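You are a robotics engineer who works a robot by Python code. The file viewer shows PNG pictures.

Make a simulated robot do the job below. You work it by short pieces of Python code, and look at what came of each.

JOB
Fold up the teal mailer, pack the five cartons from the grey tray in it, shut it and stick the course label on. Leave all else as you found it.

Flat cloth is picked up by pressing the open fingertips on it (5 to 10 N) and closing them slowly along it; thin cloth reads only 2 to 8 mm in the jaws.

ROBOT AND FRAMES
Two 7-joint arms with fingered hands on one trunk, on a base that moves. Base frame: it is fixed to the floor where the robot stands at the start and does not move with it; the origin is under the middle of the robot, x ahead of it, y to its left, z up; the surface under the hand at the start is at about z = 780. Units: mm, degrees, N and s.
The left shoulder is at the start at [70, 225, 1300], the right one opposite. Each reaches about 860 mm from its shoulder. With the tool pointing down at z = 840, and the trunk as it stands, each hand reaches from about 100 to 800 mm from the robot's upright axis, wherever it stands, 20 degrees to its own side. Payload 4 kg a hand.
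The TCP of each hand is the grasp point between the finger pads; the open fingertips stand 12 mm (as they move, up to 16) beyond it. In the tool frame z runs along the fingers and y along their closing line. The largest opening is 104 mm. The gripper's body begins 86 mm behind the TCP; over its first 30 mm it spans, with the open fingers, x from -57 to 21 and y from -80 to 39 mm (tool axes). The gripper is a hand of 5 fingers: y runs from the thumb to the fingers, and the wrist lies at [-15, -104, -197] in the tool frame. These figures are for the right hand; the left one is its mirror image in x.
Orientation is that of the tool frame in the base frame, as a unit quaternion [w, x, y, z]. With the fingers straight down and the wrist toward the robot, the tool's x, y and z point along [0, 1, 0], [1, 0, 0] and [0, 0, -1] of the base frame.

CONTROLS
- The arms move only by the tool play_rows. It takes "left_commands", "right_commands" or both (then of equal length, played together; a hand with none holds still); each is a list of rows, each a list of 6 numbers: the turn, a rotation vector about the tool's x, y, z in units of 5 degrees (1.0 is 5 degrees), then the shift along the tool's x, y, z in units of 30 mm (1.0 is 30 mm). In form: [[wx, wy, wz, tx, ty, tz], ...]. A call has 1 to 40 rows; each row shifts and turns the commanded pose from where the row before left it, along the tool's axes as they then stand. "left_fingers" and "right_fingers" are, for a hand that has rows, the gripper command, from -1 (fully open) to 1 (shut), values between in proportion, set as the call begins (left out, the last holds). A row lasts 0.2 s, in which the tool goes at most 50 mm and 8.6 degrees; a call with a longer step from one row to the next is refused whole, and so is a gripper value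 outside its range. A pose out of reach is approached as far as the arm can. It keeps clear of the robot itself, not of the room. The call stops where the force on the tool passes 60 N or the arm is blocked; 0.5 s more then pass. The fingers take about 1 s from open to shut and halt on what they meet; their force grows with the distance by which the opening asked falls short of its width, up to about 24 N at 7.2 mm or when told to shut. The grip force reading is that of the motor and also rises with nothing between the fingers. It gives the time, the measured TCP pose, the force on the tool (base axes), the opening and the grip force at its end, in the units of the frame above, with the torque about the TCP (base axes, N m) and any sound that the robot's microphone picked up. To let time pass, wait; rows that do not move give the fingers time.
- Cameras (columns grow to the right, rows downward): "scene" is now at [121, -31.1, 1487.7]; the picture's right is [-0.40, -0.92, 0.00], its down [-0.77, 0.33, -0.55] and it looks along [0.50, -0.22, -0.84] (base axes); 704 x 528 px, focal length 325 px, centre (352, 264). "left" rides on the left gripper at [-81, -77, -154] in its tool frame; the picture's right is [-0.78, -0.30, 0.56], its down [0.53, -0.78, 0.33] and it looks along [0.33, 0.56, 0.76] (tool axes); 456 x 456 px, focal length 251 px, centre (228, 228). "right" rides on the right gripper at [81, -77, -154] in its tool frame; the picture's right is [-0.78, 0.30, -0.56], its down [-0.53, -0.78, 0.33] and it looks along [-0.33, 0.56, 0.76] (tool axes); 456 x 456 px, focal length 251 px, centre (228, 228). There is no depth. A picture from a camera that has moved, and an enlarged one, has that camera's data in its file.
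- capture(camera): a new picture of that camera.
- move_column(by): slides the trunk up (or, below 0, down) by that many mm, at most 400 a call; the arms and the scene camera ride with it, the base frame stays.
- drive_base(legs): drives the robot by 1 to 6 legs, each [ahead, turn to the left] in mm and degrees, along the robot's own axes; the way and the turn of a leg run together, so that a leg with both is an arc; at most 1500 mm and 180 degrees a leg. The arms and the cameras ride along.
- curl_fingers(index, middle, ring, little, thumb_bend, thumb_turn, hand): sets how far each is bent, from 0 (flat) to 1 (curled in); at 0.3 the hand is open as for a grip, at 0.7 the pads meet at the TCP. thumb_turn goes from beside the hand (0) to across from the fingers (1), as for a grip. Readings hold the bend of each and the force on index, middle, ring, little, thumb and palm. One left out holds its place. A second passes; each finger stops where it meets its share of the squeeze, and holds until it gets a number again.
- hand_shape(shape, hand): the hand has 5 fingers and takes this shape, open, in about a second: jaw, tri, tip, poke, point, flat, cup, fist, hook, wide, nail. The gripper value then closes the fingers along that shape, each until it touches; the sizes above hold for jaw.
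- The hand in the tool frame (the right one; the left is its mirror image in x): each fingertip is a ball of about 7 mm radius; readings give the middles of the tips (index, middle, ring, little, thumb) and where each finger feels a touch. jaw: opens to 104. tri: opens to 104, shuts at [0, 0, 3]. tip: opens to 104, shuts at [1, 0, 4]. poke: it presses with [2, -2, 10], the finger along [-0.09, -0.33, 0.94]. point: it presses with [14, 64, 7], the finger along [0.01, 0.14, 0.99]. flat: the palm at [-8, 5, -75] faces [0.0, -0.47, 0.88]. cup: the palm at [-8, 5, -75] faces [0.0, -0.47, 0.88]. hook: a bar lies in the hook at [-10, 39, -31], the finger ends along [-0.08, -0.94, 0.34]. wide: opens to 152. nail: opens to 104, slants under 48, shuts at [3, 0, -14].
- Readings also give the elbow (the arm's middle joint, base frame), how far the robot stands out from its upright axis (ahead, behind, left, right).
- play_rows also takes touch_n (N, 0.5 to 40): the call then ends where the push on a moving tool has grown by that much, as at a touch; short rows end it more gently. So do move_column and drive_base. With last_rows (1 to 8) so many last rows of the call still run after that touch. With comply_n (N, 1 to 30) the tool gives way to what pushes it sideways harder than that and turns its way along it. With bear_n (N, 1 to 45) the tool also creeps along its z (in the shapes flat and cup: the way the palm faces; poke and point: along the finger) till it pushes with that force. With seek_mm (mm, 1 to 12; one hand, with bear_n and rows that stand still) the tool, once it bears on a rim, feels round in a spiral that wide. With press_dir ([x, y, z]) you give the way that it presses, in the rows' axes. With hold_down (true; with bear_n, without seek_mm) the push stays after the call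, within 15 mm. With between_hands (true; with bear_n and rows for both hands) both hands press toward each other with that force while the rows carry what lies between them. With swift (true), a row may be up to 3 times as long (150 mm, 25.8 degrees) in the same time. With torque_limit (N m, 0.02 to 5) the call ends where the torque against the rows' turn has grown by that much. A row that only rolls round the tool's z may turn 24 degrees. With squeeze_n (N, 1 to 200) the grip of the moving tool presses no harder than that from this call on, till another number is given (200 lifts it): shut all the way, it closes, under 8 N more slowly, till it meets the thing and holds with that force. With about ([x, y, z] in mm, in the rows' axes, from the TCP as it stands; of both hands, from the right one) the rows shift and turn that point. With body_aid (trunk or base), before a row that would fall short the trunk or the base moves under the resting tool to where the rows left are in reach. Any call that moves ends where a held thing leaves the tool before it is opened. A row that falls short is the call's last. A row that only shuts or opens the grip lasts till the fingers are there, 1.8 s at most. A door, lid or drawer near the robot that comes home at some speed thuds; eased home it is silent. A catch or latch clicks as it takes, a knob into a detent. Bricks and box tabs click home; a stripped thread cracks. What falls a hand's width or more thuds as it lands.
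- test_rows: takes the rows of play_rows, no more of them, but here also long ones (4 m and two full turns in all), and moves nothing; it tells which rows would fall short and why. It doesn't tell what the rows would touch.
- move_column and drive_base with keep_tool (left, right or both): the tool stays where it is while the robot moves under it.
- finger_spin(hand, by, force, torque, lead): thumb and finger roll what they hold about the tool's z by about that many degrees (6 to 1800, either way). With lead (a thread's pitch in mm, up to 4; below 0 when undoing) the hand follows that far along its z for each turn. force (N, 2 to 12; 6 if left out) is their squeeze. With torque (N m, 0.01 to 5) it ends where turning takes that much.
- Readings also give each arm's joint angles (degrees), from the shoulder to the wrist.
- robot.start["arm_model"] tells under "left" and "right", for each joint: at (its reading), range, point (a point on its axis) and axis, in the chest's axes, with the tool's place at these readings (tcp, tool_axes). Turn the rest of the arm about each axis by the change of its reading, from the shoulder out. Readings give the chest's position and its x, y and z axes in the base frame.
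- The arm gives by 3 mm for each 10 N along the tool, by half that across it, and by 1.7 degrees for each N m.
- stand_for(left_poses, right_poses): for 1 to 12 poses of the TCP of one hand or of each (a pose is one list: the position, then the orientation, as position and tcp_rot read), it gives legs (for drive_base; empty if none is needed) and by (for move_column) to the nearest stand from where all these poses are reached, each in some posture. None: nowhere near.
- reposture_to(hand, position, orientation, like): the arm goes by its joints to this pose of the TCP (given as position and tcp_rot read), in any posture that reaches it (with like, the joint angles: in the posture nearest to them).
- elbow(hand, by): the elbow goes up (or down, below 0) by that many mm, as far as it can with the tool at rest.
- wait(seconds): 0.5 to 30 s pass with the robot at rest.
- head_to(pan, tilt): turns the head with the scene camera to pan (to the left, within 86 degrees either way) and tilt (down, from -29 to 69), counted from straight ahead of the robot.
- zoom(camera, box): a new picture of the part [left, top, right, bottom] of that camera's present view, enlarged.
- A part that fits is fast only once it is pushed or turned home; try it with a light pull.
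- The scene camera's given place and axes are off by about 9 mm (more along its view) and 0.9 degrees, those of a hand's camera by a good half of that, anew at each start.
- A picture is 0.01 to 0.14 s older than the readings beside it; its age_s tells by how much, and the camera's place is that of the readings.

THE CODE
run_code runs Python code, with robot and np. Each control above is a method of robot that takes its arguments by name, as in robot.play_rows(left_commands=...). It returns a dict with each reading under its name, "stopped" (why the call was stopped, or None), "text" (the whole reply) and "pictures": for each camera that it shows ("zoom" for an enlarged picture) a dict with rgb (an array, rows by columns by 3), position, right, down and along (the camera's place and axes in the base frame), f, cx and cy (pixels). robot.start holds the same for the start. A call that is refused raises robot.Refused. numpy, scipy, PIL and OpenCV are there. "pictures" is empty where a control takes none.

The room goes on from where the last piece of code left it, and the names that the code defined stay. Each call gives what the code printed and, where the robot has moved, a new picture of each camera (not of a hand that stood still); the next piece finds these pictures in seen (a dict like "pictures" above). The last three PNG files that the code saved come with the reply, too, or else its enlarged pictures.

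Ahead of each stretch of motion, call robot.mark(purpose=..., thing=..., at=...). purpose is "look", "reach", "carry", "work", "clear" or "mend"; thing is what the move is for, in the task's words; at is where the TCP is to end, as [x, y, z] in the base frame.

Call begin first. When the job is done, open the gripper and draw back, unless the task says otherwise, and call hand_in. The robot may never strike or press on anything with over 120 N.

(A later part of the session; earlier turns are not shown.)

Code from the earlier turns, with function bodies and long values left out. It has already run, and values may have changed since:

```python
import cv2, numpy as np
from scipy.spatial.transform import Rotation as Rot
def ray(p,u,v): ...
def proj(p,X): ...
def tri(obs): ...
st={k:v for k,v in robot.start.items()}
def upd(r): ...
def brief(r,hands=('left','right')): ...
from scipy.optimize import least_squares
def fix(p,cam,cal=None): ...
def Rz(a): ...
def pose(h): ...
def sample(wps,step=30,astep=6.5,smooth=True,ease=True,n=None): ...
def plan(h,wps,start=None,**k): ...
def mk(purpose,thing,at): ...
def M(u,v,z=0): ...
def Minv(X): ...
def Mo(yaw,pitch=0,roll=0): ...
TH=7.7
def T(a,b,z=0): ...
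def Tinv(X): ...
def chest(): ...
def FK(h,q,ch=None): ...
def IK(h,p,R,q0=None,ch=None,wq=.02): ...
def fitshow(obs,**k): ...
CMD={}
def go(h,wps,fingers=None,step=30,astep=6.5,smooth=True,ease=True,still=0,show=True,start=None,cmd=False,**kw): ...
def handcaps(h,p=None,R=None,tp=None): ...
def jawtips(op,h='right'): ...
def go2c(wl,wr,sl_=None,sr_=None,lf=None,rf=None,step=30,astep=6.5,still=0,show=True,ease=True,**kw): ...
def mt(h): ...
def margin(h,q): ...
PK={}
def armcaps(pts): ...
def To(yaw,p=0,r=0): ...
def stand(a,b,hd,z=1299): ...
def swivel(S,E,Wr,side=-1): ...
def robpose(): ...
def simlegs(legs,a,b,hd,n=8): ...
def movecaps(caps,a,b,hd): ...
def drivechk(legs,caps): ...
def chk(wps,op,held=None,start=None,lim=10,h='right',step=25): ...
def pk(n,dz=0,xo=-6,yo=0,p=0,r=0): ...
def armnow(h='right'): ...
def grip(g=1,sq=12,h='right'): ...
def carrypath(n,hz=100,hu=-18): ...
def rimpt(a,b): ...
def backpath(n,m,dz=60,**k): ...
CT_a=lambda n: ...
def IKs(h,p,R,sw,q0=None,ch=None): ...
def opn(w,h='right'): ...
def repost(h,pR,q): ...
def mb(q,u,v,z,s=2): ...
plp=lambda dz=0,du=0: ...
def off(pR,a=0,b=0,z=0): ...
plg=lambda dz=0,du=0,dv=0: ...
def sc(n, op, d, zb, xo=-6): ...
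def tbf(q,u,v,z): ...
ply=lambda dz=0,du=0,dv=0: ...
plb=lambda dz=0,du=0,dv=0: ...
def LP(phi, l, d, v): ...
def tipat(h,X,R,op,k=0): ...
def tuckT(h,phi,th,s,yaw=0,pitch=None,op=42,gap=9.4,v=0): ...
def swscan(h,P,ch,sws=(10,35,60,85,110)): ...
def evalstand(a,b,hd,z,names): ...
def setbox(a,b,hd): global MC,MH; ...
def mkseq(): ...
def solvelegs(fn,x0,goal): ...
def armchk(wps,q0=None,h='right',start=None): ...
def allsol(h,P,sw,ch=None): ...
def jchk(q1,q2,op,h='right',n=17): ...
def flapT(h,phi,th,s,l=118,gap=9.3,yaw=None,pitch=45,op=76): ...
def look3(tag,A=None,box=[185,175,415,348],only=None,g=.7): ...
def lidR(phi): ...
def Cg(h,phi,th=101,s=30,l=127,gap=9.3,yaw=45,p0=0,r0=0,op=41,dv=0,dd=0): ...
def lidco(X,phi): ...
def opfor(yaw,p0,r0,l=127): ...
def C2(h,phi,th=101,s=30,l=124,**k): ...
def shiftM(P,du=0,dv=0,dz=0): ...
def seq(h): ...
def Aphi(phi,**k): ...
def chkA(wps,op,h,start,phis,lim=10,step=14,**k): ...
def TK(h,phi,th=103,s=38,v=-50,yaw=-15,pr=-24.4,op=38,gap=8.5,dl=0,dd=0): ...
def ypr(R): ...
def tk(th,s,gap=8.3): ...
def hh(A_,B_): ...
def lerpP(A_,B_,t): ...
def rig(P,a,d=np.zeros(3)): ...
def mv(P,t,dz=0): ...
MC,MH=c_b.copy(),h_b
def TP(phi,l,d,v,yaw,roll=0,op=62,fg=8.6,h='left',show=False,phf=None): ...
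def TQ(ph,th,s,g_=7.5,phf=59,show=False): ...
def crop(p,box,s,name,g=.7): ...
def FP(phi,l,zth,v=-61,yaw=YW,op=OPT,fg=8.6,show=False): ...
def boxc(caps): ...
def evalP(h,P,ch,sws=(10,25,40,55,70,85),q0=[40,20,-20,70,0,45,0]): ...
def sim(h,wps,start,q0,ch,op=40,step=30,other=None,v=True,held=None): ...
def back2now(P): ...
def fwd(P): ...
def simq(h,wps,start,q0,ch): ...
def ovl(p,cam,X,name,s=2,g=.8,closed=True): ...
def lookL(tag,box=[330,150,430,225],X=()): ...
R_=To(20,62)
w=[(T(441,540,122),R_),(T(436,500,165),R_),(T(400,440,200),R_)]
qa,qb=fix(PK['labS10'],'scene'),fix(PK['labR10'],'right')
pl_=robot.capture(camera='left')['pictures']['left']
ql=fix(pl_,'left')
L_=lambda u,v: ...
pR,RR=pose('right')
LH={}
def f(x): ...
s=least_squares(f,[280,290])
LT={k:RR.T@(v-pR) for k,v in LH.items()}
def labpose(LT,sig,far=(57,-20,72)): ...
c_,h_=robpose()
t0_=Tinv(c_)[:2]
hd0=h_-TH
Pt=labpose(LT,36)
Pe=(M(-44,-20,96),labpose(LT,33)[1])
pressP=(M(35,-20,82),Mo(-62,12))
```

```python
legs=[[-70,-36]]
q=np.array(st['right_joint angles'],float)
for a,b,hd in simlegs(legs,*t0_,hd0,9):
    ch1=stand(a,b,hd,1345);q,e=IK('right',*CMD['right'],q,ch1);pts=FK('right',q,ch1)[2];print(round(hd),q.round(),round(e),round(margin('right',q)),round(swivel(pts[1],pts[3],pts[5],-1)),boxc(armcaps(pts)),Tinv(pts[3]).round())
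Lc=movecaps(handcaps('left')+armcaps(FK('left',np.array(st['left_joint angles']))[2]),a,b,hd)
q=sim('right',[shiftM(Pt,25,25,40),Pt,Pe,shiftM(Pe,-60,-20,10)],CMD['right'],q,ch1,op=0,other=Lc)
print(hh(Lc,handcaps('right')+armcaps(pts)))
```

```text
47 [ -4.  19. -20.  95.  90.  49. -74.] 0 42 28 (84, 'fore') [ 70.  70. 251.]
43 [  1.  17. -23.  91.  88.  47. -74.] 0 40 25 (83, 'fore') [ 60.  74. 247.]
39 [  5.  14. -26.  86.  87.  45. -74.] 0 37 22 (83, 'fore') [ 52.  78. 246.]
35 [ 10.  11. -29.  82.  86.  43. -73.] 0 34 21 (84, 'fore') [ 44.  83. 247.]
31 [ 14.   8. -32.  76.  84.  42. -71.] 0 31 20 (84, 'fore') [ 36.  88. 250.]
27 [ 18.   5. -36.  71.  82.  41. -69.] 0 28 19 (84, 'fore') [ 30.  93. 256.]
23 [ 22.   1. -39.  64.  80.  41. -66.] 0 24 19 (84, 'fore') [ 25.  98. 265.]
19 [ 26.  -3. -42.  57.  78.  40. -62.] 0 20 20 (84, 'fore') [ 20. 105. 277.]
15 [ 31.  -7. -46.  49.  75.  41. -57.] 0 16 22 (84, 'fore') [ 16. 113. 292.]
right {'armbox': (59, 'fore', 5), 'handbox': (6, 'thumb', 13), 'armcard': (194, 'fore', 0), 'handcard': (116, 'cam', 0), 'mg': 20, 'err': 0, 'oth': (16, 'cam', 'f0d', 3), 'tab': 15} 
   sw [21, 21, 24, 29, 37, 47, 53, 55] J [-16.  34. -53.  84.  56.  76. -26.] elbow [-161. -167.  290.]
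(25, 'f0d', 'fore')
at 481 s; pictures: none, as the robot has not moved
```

```python
for legs in ([[-66,-27]],[[-70,-32]]):
    S2=simlegs(legs,*t0_,hd0,20)[-1];ch1=stand(*S2,1345);s_=fwd(CMD['right']);print('###',np.round(S2),Tinv(s_[0]).round())
    qr=sim('right',[shiftM(Pt,10,0,35),Pt,Pe],s_,st['right_joint angles'],ch1,op=0)
    RC=handcaps('right',*Pe)+armcaps(FK('right',qr,ch1)[2])
    for yw,pt in((-55,22),(-62,25),(-50,28)):
        R_=Mo(yw,pt);PP=lambda u,v,z=84:(M(u,v,z),R_)
        q=sim('left',[PP(45,30,140),PP(40,-20)],fwd(CMD['left']),st['left_joint angles'],ch1,op=0,other=RC)
        q=sim('left',[PP(-48,-20),PP(-48,8),PP(48,8),PP(48,-48),PP(-48,-48)],PP(40,-20),q,ch1,op=0)
```

```text
### [-261.  214.   24.] [368. 106. 199.]
right {'armbox': (75, 'fore', 0), 'handbox': (6, 'thumb', 8), 'armcard': (409, 'fore', 0), 'handcard': (332, 'cam', 0), 'mg': 39, 'err': 0, 'oth': (999,), 'tab': 13} 
   sw [32, 35, 44, 56, 56] J [-18.  29. -41.  80.  55.  74. -24.] elbow [-119. -133.  281.]
left {'armbox': (107, 'fore', 13), 'handbox': (-3, 'thumb', 13), 'armcard': (170, 'fore', 8), 'handcard': (148, 'f3d', 1), 'mg': 11, 'err': 0, 'oth': (46, 'thenar', 'f0d', 13), 'tab': 999} 
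   sw [38, 30, 26, 23, 22, 21, 18] J [ 26. -12. -53.  59.  50. -32. -44.] elbow [-115.  433.  283.]
left {'armbox': (107, 'fore', 0), 'handbox': (-3, 'thumb', 0), 'armcard': (197, 'fore', 6), 'handcard': (209, 'wrist', 6), 'mg': 6, 'err': 0, 'oth': (999,), 'tab': 999} 
   sw [14, 8, 15, 18, 16, 9, 4] J [ 11.  -9. -53.  77.  31. -36. -34.] elbow [-194.  413.  250.]
left {'armbox': (98, 'fore', 13), 'handbox': (-4, 'thumb', 13), 'armcard': (152, 'fore', 8), 'handcard': (148, 'f3d', 1), 'mg': 11, 'err': 0, 'oth': (51, 'thenar', 'f0d', 13), 'tab': 999} 
   sw [38, 32, 28, 26, 25, 23, 19] J [ 28. -12. -50.  54.  67. -35. -64.] elbow [-106.  434.  289.]
left {'armbox': (98, 'fore', 0), 'handbox': (-4, 'thumb', 0), 'armcard': (177, 'fore', 6), 'handcard': (188, 'wrist', 6), 'mg': 6, 'err': 0, 'oth': (999,), 'tab': 999} 
   sw [16, 12, 17, 18, 14, 11, 8] J [ 13.  -8. -53.  74.  48. -36. -49.] elbow [-182.  426.  252.]
left {'armbox': (88, 'fore', 13), 'handbox': (-4, 'thumb', 13), 'armcard': (175, 'fore', 8), 'handcard': (148, 'f3d', 1), 'mg': 12, 'err': 0, 'oth': (40, 'thenar', 'f0d', 13), 'tab': 999} 
   sw [38, 30, 25, 21, 20, 19, 18] J [ 23.  -9. -55.  61.  52. -22. -42.] elbow [-132.  440.  273.]
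left {'armbox': (88, 'fore', 0), 'handbox': (-4, 'thumb', 0), 'armcard': (201, 'fore', 6), 'handcard': (212, 'wrist', 6), 'mg': 8, 'err': 0, 'oth': (999,), 'tab': 999} 
   sw [12, 4, 13, 19, 16, 5, -2] J [  5.  -9. -50.  77.  32. -28. -37.] elbow [-220.  404.  244.]
### [-265.  214.   19.] [351.  52. 199.]
right {'armbox': (78, 'fore', 0), 'handbox': (6, 'thumb', 9), 'armcard': (436, 'fore', 1), 'handcard': (360, 'cam', 1), 'mg': 40, 'err': 0, 'oth': (999,), 'tab': 13} 
   sw [31, 31, 36, 48, 51] J [-13.  29. -45.  79.  54.  71. -23.] elbow [-133. -133.  274.]
left {'armbox': (107, 'fore', 13), 'handbox': (-3, 'thumb', 13), 'armcard': (170, 'fore', 8), 'handcard': (161, 'f3d', 0), 'mg': 13, 'err': 0, 'oth': (46, 'thenar', 'f0d', 13), 'tab': 999} 
   sw [38, 32, 27, 25, 23, 22, 19] J [ 25.  -7. -50.  63.  47. -32. -39.] elbow [-111.  443.  276.]
left {'armbox': (107, 'fore', 0), 'handbox': (-3, 'thumb', 0), 'armcard': (195, 'fore', 6), 'handcard': (209, 'wrist', 6), 'mg': 10, 'err': 0, 'oth': (999,), 'tab': 999} 
   sw [15, 9, 16, 20, 17, 10, 4] J [ 10.  -6. -50.  80.  29. -36. -30.] elbow [-190.  422.  246.]
left {'armbox': (98, 'fore', 13), 'handbox': (-4, 'thumb', 13), 'armcard': (153, 'fore', 8), 'handcard': (161, 'f3d', 0), 'mg': 13, 'err': 0, 'oth': (51, 'thenar', 'f0d', 13), 'tab': 999} 
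   sw [39, 33, 30, 28, 26, 25, 21] J [ 27.  -7. -49.  59.  65. -34. -59.] elbow [-102.  446.  281.]
left {'armbox': (98, 'fore', 0), 'handbox': (-4, 'thumb', 0), 'armcard': (175, 'fore', 6), 'handcard': (188, 'wrist', 6), 'mg': 11, 'err': 0, 'oth': (999,), 'tab': 999} 
   sw [18, 13, 19, 20, 17, 13, 9] J [ 13.  -5. -50.  77.  46. -36. -46.] elbow [-177.  435.  248.]
left {'armbox': (88, 'fore', 13), 'handbox': (-4, 'thumb', 13), 'armcard': (175, 'fore', 8), 'handcard': (161, 'f3d', 0), 'mg': 12, 'err': 0, 'oth': (40, 'thenar', 'f0d', 13), 'tab': 999} 
   sw [38, 31, 26, 23, 21, 20, 18] J [ 22.  -5. -52.  65.  47. -22. -37.] elbow [-129.  448.  267.]
left {'armbox': (88, 'fore', 0), 'handbox': (-4, 'thumb', 0), 'armcard': (199, 'fore', 6), 'handcard': (212, 'wrist', 6), 'mg': 12, 'err': 0, 'oth': (999,), 'tab': 999} 
   sw [12, 5, 14, 20, 17, 6, -1] J [  5.  -7. -47.  80.  29. -27. -33.] elbow [-216.  412.  241.]
at 481 s; pictures: none, as the robot has not moved
```

```python
legs=[[-70,-32]]
S2=simlegs(legs,*t0_,hd0,20)[-1];ch1=stand(*S2,1345)
mk('carry','course label',fwd(CMD['right'])[0])
r=upd(robot.drive_base(legs=legs));brief(r);print(r['stopped'],r['robot x, y, heading'])
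for h in('left','right'):CMD[h]=pose(h)
c_,h_=robpose();print(Tinv(c_),h_-TH,Tinv(pose('right')[0]))
q=fix(robot.capture(camera='scene')['pictures']['scene'],'scene');cc=proj(q,M(0,0,70));print(cc)
BOX=[int(cc[0]-100),int(cc[1]-80),int(cc[0]+100),int(cc[1]+70)]
look3('34',Aphi(91,tuck=90),box=BOX,only=['base','F','lid','oL','oR'])
```

```text
t 483.2 stopped: None
left p [ 374.  -151.5  999.6] q [0.144, 0.819, 0.547, 0.096] F [-0.1, 0.3, -0.1] T [0.02, -0.01, -0.02] w 95.2 ff [0.1, 0.0, 0.0, 0.1, 0.0, 0.0] J [-10.4, 37.9, -21.8, 134.7, 39.5, -49.1, -10.1]
right p [ 719.6 -473.7  981.2] q [0.375, 0.624, 0.588, 0.354] F [0.2, -0.2, 0.5] T [-0.01, 0.04, 0.0] w 1.4 ff [3.5, 3.4, 0.0, 0.0, 7.2, 0.1] J [-9.2, 21.7, -16.5, 98.2, 90.4, 51.3, -73.4]
{'right_touch': [[7.9, 0.2, 3.4], [-7.9, 1.3, 2.2], None, None, [-1.5, 0.3, 2.1]]}
None [85.5, -400.9, 27.1]
[-266.4  215.4 -780. ] 19.400000000000002 [352.2  58.3 201.2]
[361.8 271.7]
at 483 s; pictures: scene, right, left, a.png, b.png, c.png
```

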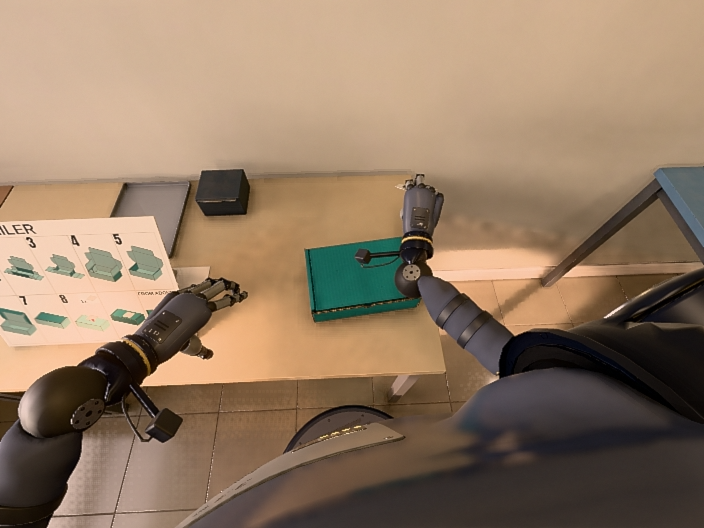

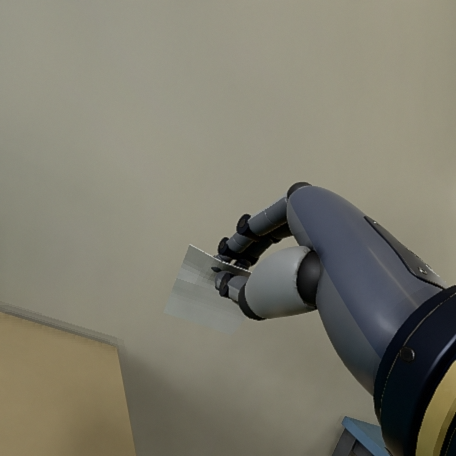

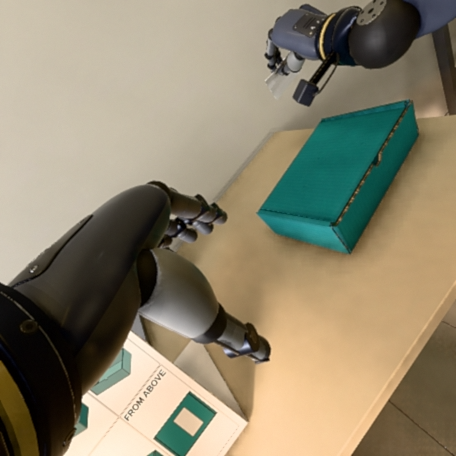

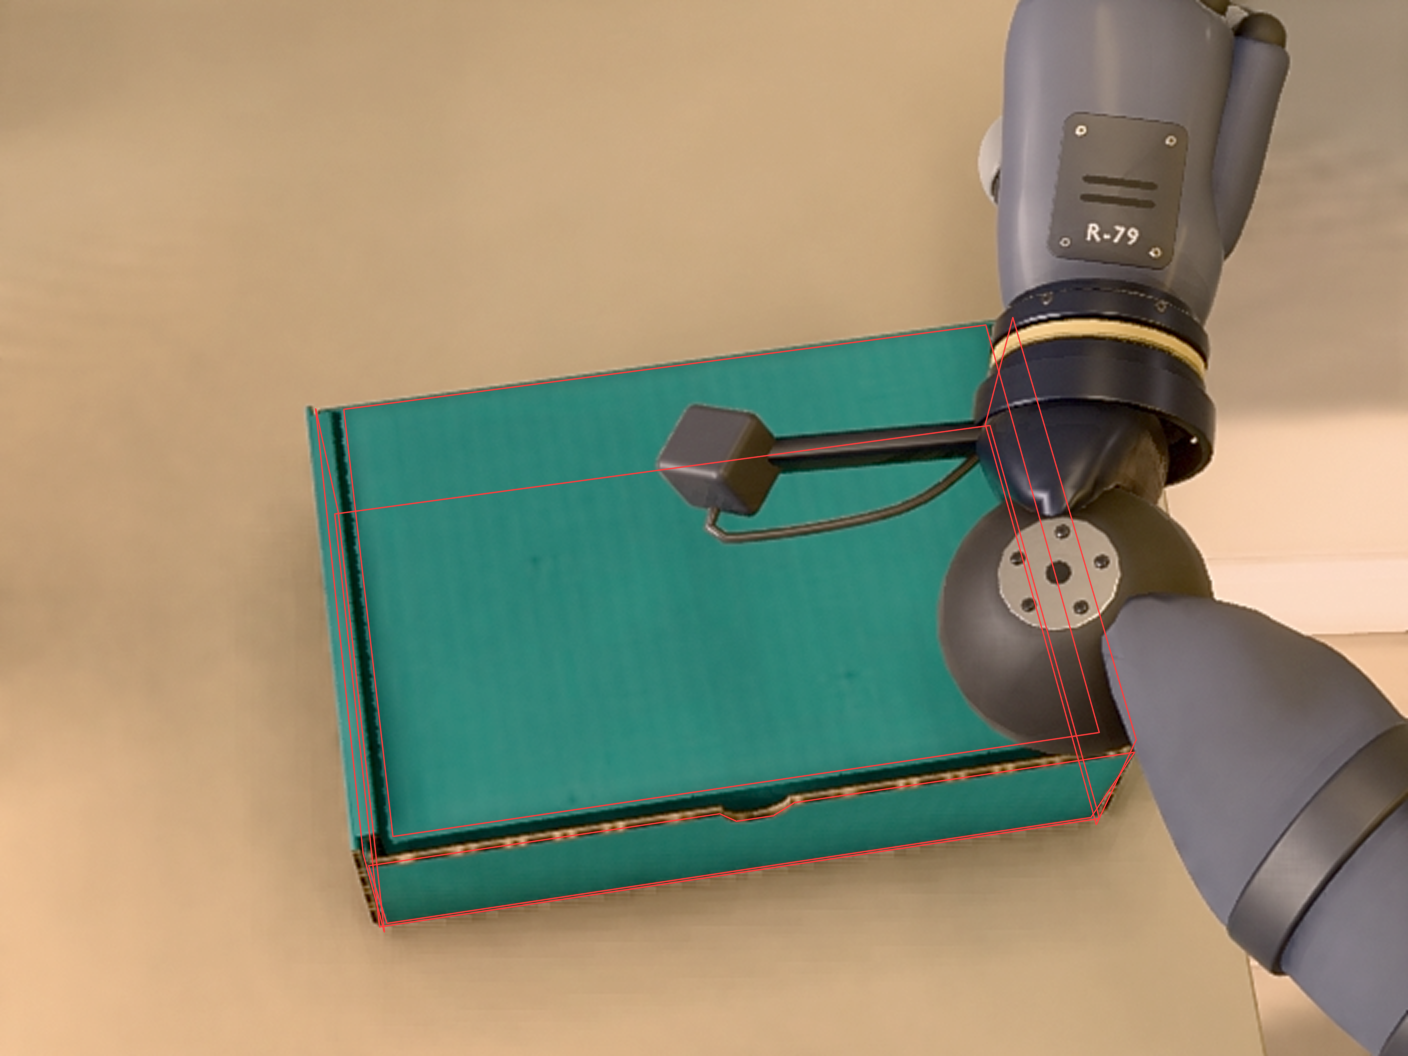

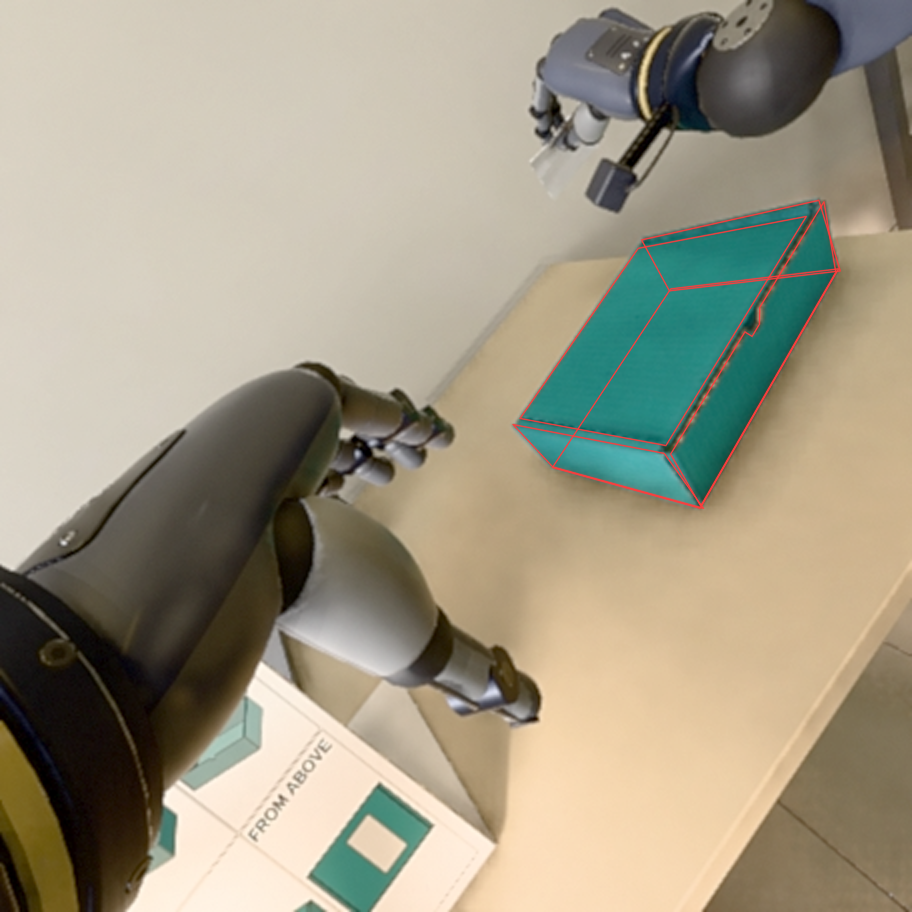

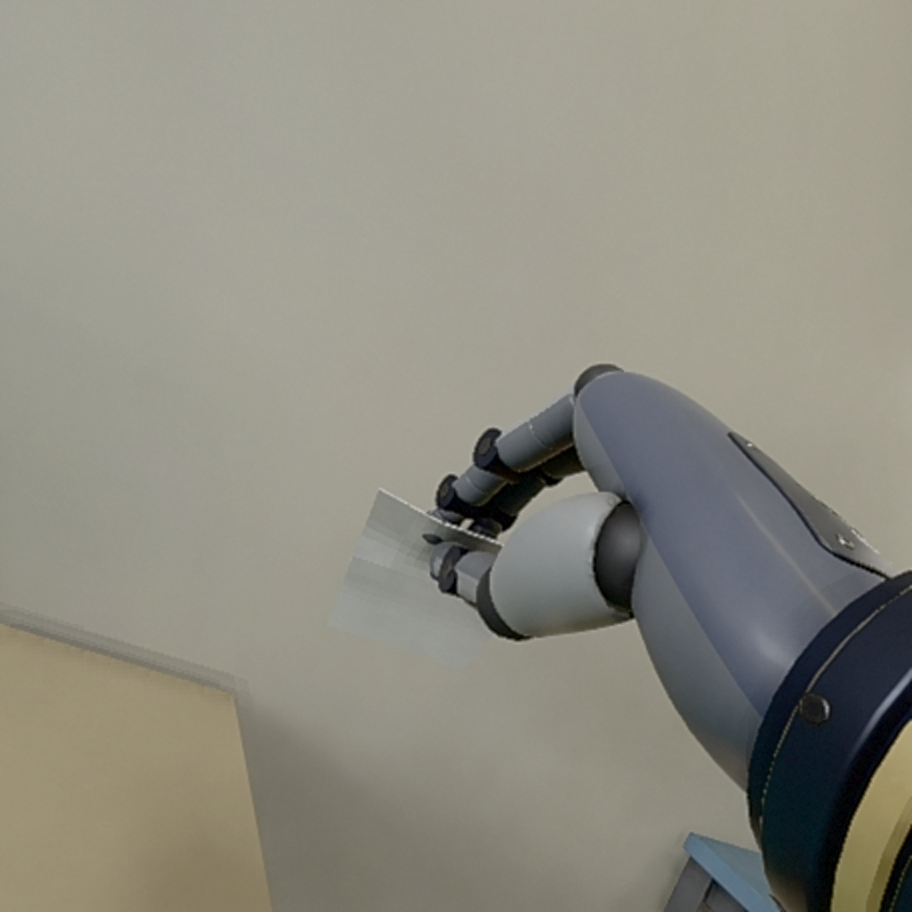

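```python
obs=[(PK['boxS34'],'scene',{'baseFL':(382,925),'baseFR':(1097,817),'Louter_far':(311,408),'lidL':(387,839),'lid0L':(342,409)},2),
(PK['boxL34'],'left',{'baseFL':(701,507),'baseFR':(837,271),'Louter_far':(513,425),'Router_far':(644,238)},2)]
fitshow(obs,free=[])
ch1=chest()
Ph=labpose(LT,34,far=(57,-20,92))
wR=[(Ph[0]+M(25,-15,25)-M(0,0,0),Ph[1]),Ph]
hovL=(M(50,65,140),Mo(-57,22))
wL=[hovL]
qr=sim('right',wR,CMD['right'],st['right_joint angles'],ch1,op=0)
ql_=sim('left',wL,CMD['left'],st['left_joint angles'],ch1,op=40)
SL=sample([CMD['left']]+wL,n=12);SR=sample([CMD['right']]+wR,n=12);print([hh(handcaps('left',*a,jawtips(50,'left')),handcaps('right',*b))[0] for a,b in zip(SL,SR)])
print('label low z',[round(min(Minv(b[0]+b[1]@v)[2] for v in LT.values())) for b in SR])
print(robot.test_rows(right_commands=plan('right',wR,start=CMD['right'],ease=False,step=60,astep=15))['text'].split('\n')[0],'|',robot.test_rows(left_commands=plan('left',wL,start=CMD['left'],ease=False,step=60,astep=15))['text'].split('\n')[0])
```

```text
c [ 572.2 -374.2] h 13.95 z/tilt [782.8  -0.   -0. ] {}
{'baseFR': (-2.8, 1.3)}
moved [-0.2  1.   0. ] -0.11
right {'armbox': (77, 'fore', 0), 'handbox': (55, 'thenar', 7), 'armcard': (441, 'fore', 0), 'handcard': (366, 'cam', 0), 'mg': 43, 'err': 0, 'oth': (999,), 'tab': 999} 
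   sw [34, 41, 50, 55] J [-17.  32. -40.  92.  59.  64. -30.] elbow [-133. -154.  290.]
left {'armbox': (179, 'fore', 9), 'handbox': (46, 'thumb', 9), 'armcard': (148, 'fore', 9), 'handcard': (158, 'wrist', 9), 'mg': 13, 'err': 0, 'oth': (999,), 'tab': 999} 
   sw [39, 33, 29, 27, 26] J [ 27.   3. -46.  77.  55. -44. -41.] elbow [-121.  507.  281.]
[201, 175, 151, 138, 135, 142, 150, 116, 89, 75, 76, 82]
label low z [129, 129, 129, 129, 128, 126, 124, 121, 118, 110, 98, 92]
every row is in reach | every row is in reach
at 483 s; pictures: scene
```

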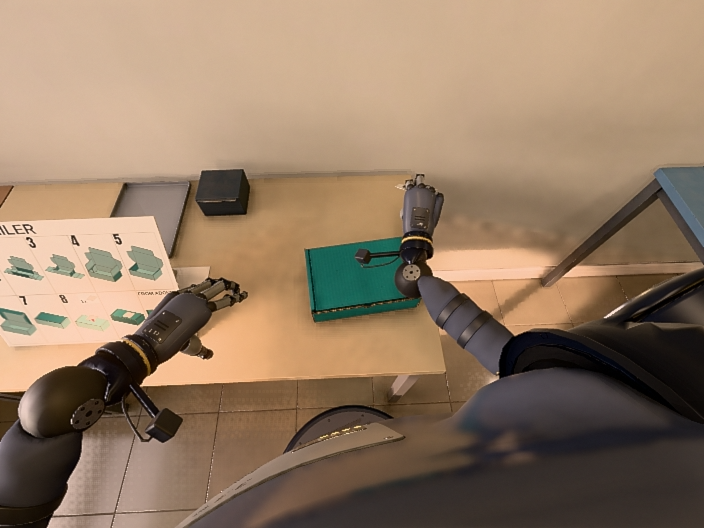

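```python
mk('carry','course label',Ph[0])
r=go2c(wL,wR,lf=0.98,step=26,astep=6,still=1)
mt('left');mt('right')
def tgt(): return [M(57,18,71),M(57,-58,71),M(-57,-58,71),M(-57,18,71)]
def look4(tag,X=None,box=None,lbox=[180,60,420,300]):
    pR,RR=pose('right');X=tgt()+[pR+RR@v for v in LT.values()] if X is None else X
    za=robot.zoom(camera='scene',box=box or [295,220,435,325])['pictures']['zoom'];PK['labS'+tag]=za
    zb=robot.zoom(camera='right',box=[100,150,340,390])['pictures']['zoom'];PK['labR'+tag]=zb
    zc=robot.zoom(camera='left',box=lbox)['pictures']['zoom'];PK['labL'+tag]=zc
    ovl(za,'scene',X,'a.png');ovl(zb,'right',X,'b.png');ovl(zc,'left',X,'c.png')
look4('11')
```

```text
t 486.4 stopped: None
left p [ 604.3 -299.   923.5] q [0.174, 0.899, 0.393, 0.077] F [0.5, 0.2, 0.4] T [-0.01, -0.02, 0.0] w 9.6 ff [0.0, 0.1, 0.0, 0.0, 0.0, 0.0] J [29.7, 5.6, -50.3, 77.7, 56.6, -40.9, -36.6]
right p [ 553.4 -397.   930.7] q [0.238, 0.448, 0.676, 0.535] F [0.6, 0.4, -0.1] T [0.02, 0.01, -0.04] w 1.4 ff [3.4, 3.5, 0.0, 0.1, 7.3, 0.0] J [-17.4, 31.3, -38.4, 92.2, 57.7, 62.4, -29.5]
{'right_touch': [[7.8, -0.1, 3.4], [-9.0, 0.7, 2.0], None, None, [-0.8, 0.3, 2.5]], "left joints allow a turn about the tool's z of": [90.0, -30.0], "right joints allow a turn about the tool's z of": [150.0, -290.0]}
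  left err [-0.7  0.1  0.7] 0.3
  right err [ 1.1 -0.2  0.8] 0.3
left [[49.1, 55.0, 138.4], [63.5, 63.2, 140.3], [76.9, 71.8, 143.2], [104.3, 59.4, 168.0], [41.6, 77.2, 131.2]]
right [[-21.7, -8.5, 153.3], [-16.9, -25.1, 151.3], [-77.2, -61.1, 159.7], [-79.4, -73.8, 158.3], [-23.7, -17.4, 142.4]]
at 486 s; pictures: scene, right, left, a.png, b.png, c.png
```

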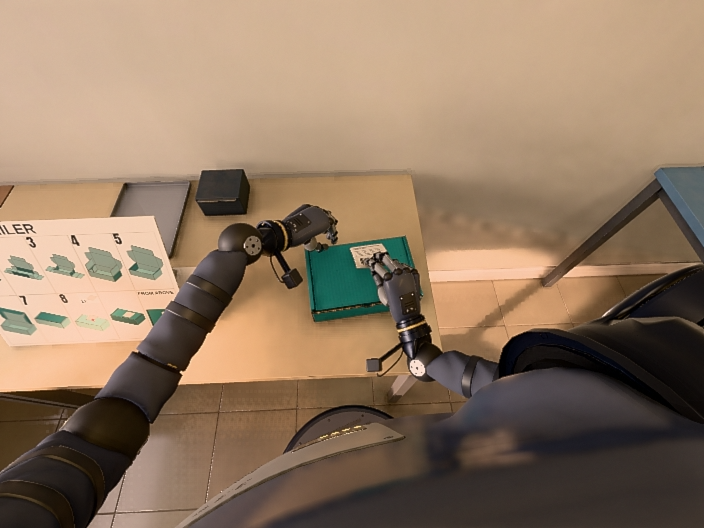

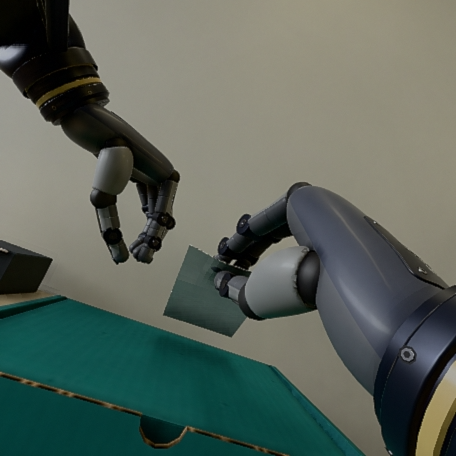

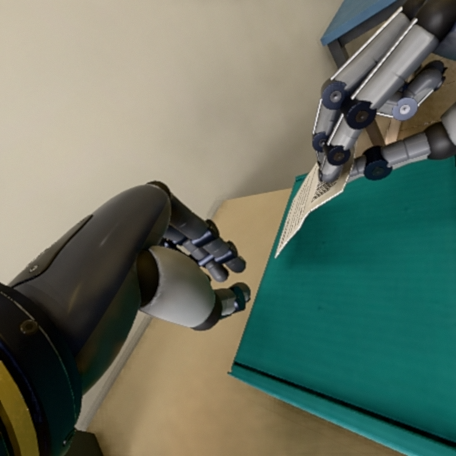

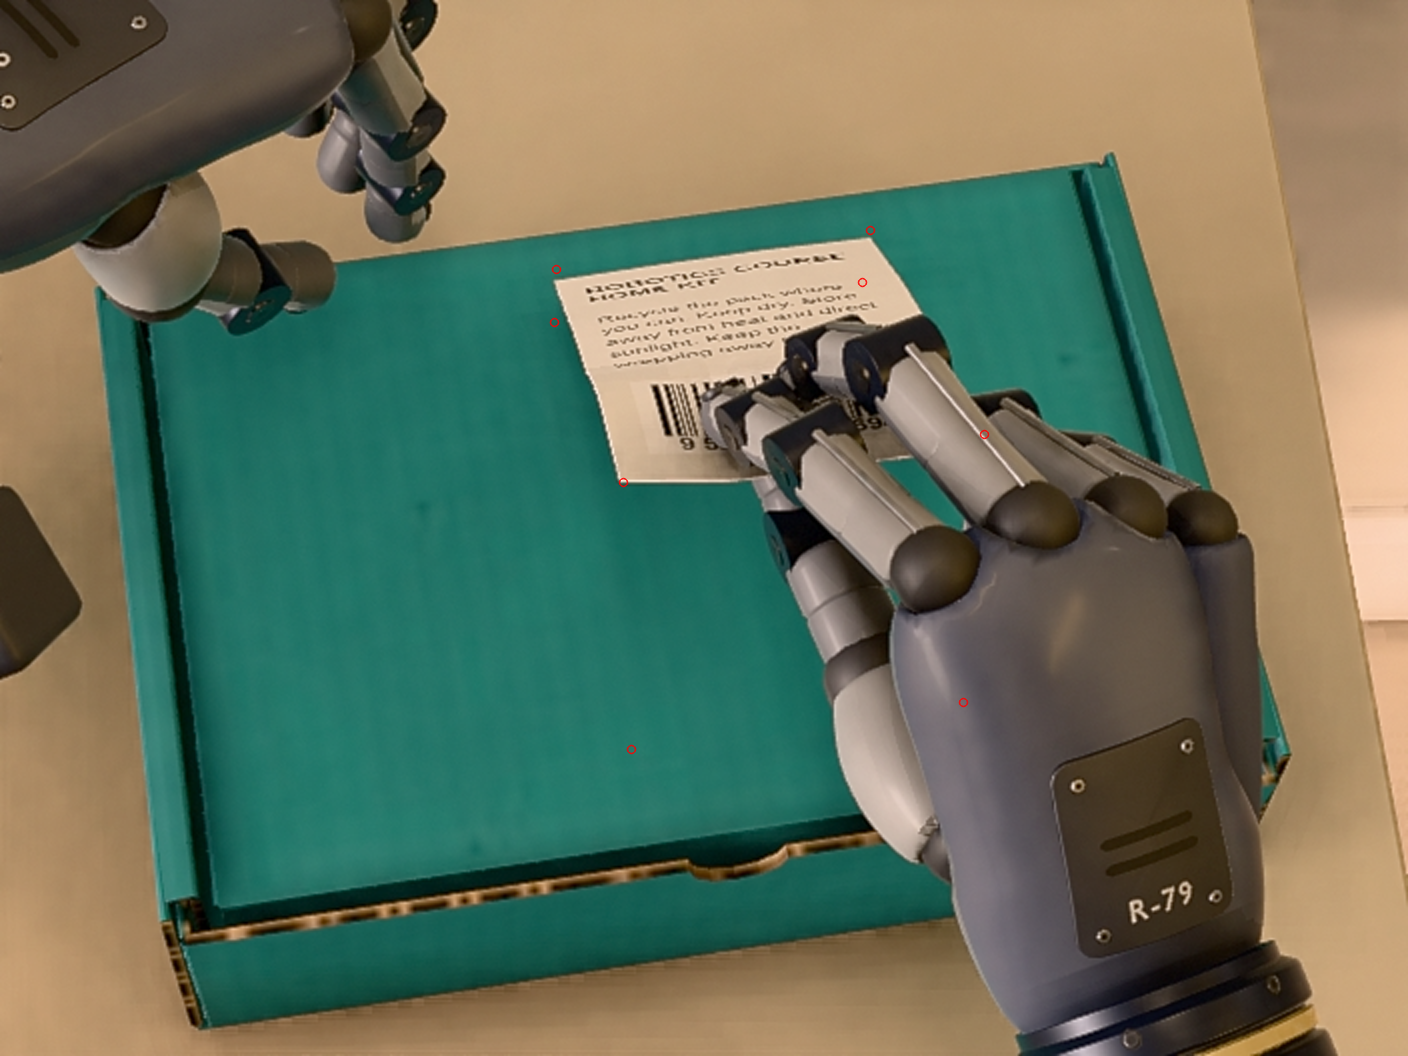

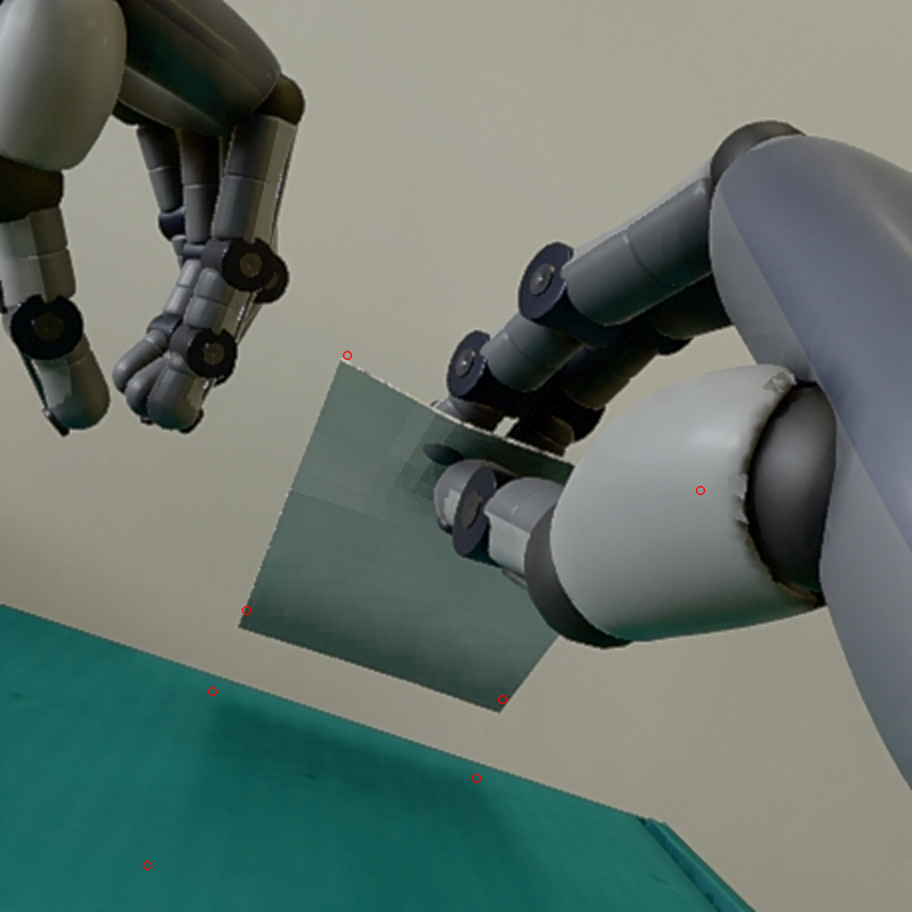

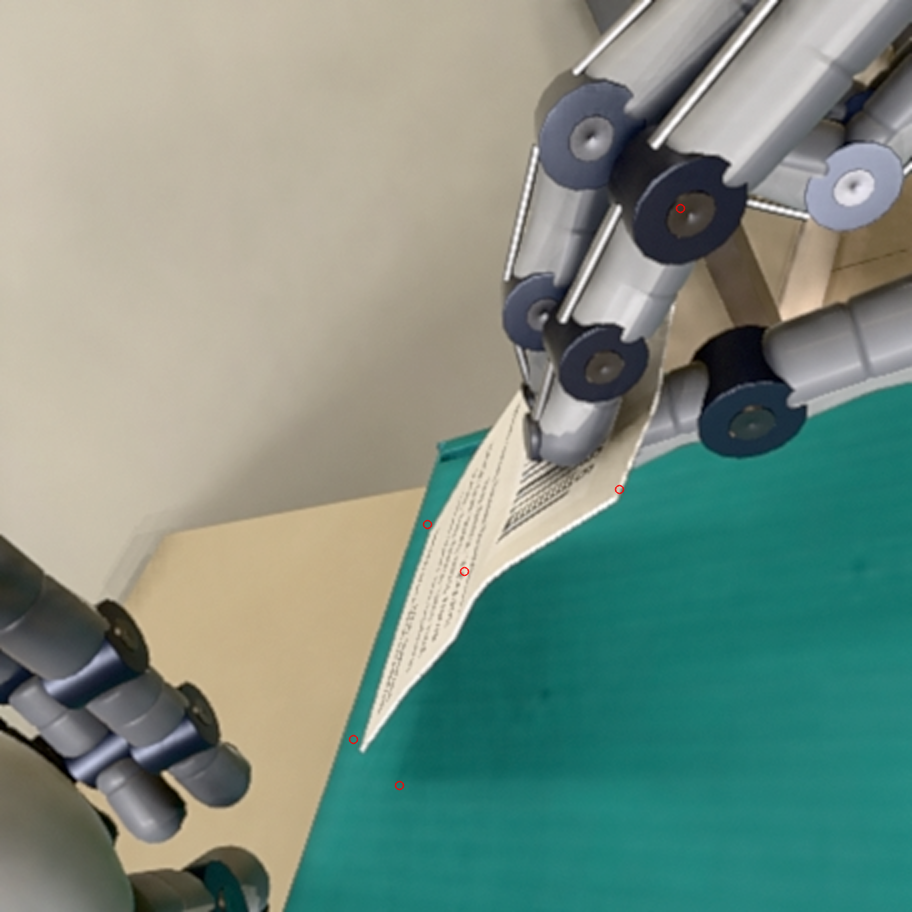

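```python
qa,qb,qc=fix(PK['labS11'],'scene'),fix(PK['labR11'],'right'),fix(PK['labL11'],'left')
pR,RR=pose('right');h2=lambda q,u,v:(q,u/2,v/2)
for n,o in(('NL',[h2(qa,620,483),h2(qb,341,361),h2(qc,618,500)]),('FL',[h2(qa,554,281),h2(qb,239,627),h2(qc,361,751)]),('FR',[h2(qa,871,237),h2(qb,500,712)])):
    X,res=tri(o);LH[n]=X;print(n,Minv(X).round(1),res)
print('tcp',Minv(pR))
print('box corners in the same picture at z=71:',[mb(qa,u,v,71) for u,v in((97,287),(1110,155),(217,903),(1073,172),(145,310))])
Fm=Minv((LH['FL']+LH['FR'])/2);print('far mid',Fm,'chord',np.linalg.norm((Fm-Minv(pR))[[0,2]]))
```

```text
NL [-34.9  18.5 154.6] [array([-0.3, -0.1]), array([0. , 0.2]), array([ 0.3, -0.3])]
FL [58.1 17.7 88. ] [array([-0.1, -0.5]), array([-0.5,  0.1]), array([ 0.5, -0.4])]
FR [ 57.9 -58.9  89.1] [array([0.1, 0.1]), array([-0.1,  0. ])]
tcp [-23.7 -17.6 147.9]
box corners in the same picture at z=71: [[83.9, 126.0], [84.2, -126.5], [-79.5, 113.6], [80.6, -116.2], [75.5, 115.1]]
far mid [ 58.  -20.6  88.6] chord 100.97927896869916
at 486 s; pictures: none, as the robot has not moved
```

```python
m0=Minv(pR);c0=CMD['right']
W=lambda u,v,z:shiftM(c0,u-m0[0],v-m0[1],z-m0[2])
w=[W(-24.7,-17,131),W(-30.5,-17,120),W(-35,-17,110),W(-38.5,-17,100)]
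sim('right',w,c0,st['right_joint angles'],chest(),op=0,step=8)
mk('carry','course label',w[-1][0])
r=go('right',w,step=7,cmd=True,touch_n=5,still=1);mt('right');print(Minv(pose('right')[0]))
look4('12',X=tgt(),lbox=[200,90,440,330])
```

```text
right {'armbox': (100, 'fore', 1), 'handbox': (9, 'thumb', 6), 'armcard': (470, 'fore', 1), 'handcard': (394, 'f0d', 0), 'mg': 46, 'err': 0, 'oth': (999,), 'tab': 19} 
   sw [48, 48, 48, 47] J [-15.  28. -42.  80.  54.  69. -24.] elbow [-138. -130.  274.]
t 489.1 stopped: None
right p [ 536.8 -400.9  882.6] q [0.237, 0.446, 0.676, 0.536] F [0.9, 0.0, 0.0] T [0.0, 0.0, 0.01] w 0.8 ff [3.1, 3.3, 0.1, 0.1, 7.1, 0.1] J [-14.8, 28.0, -42.5, 80.4, 54.6, 69.3, -24.1]
{'right_touch': [[8.0, 0.2, 3.5], [-9.1, 1.2, 3.4], None, None, [-1.3, -0.3, 2.2]], "right joints allow a turn about the tool's z of": [150.0, -300.0]}
 rows 10 err [-1.  -1.1  0.6] 0.3
right [[-38.8, -8.3, 105.2], [-33.9, -24.8, 103.2], [-94.1, -61.1, 111.4], [-96.3, -73.8, 110.1], [-40.7, -17.2, 94.3]]
[-40.7 -17.4  99.8]
at 489 s; pictures: scene, right, left, a.png, b.png, c.png
```

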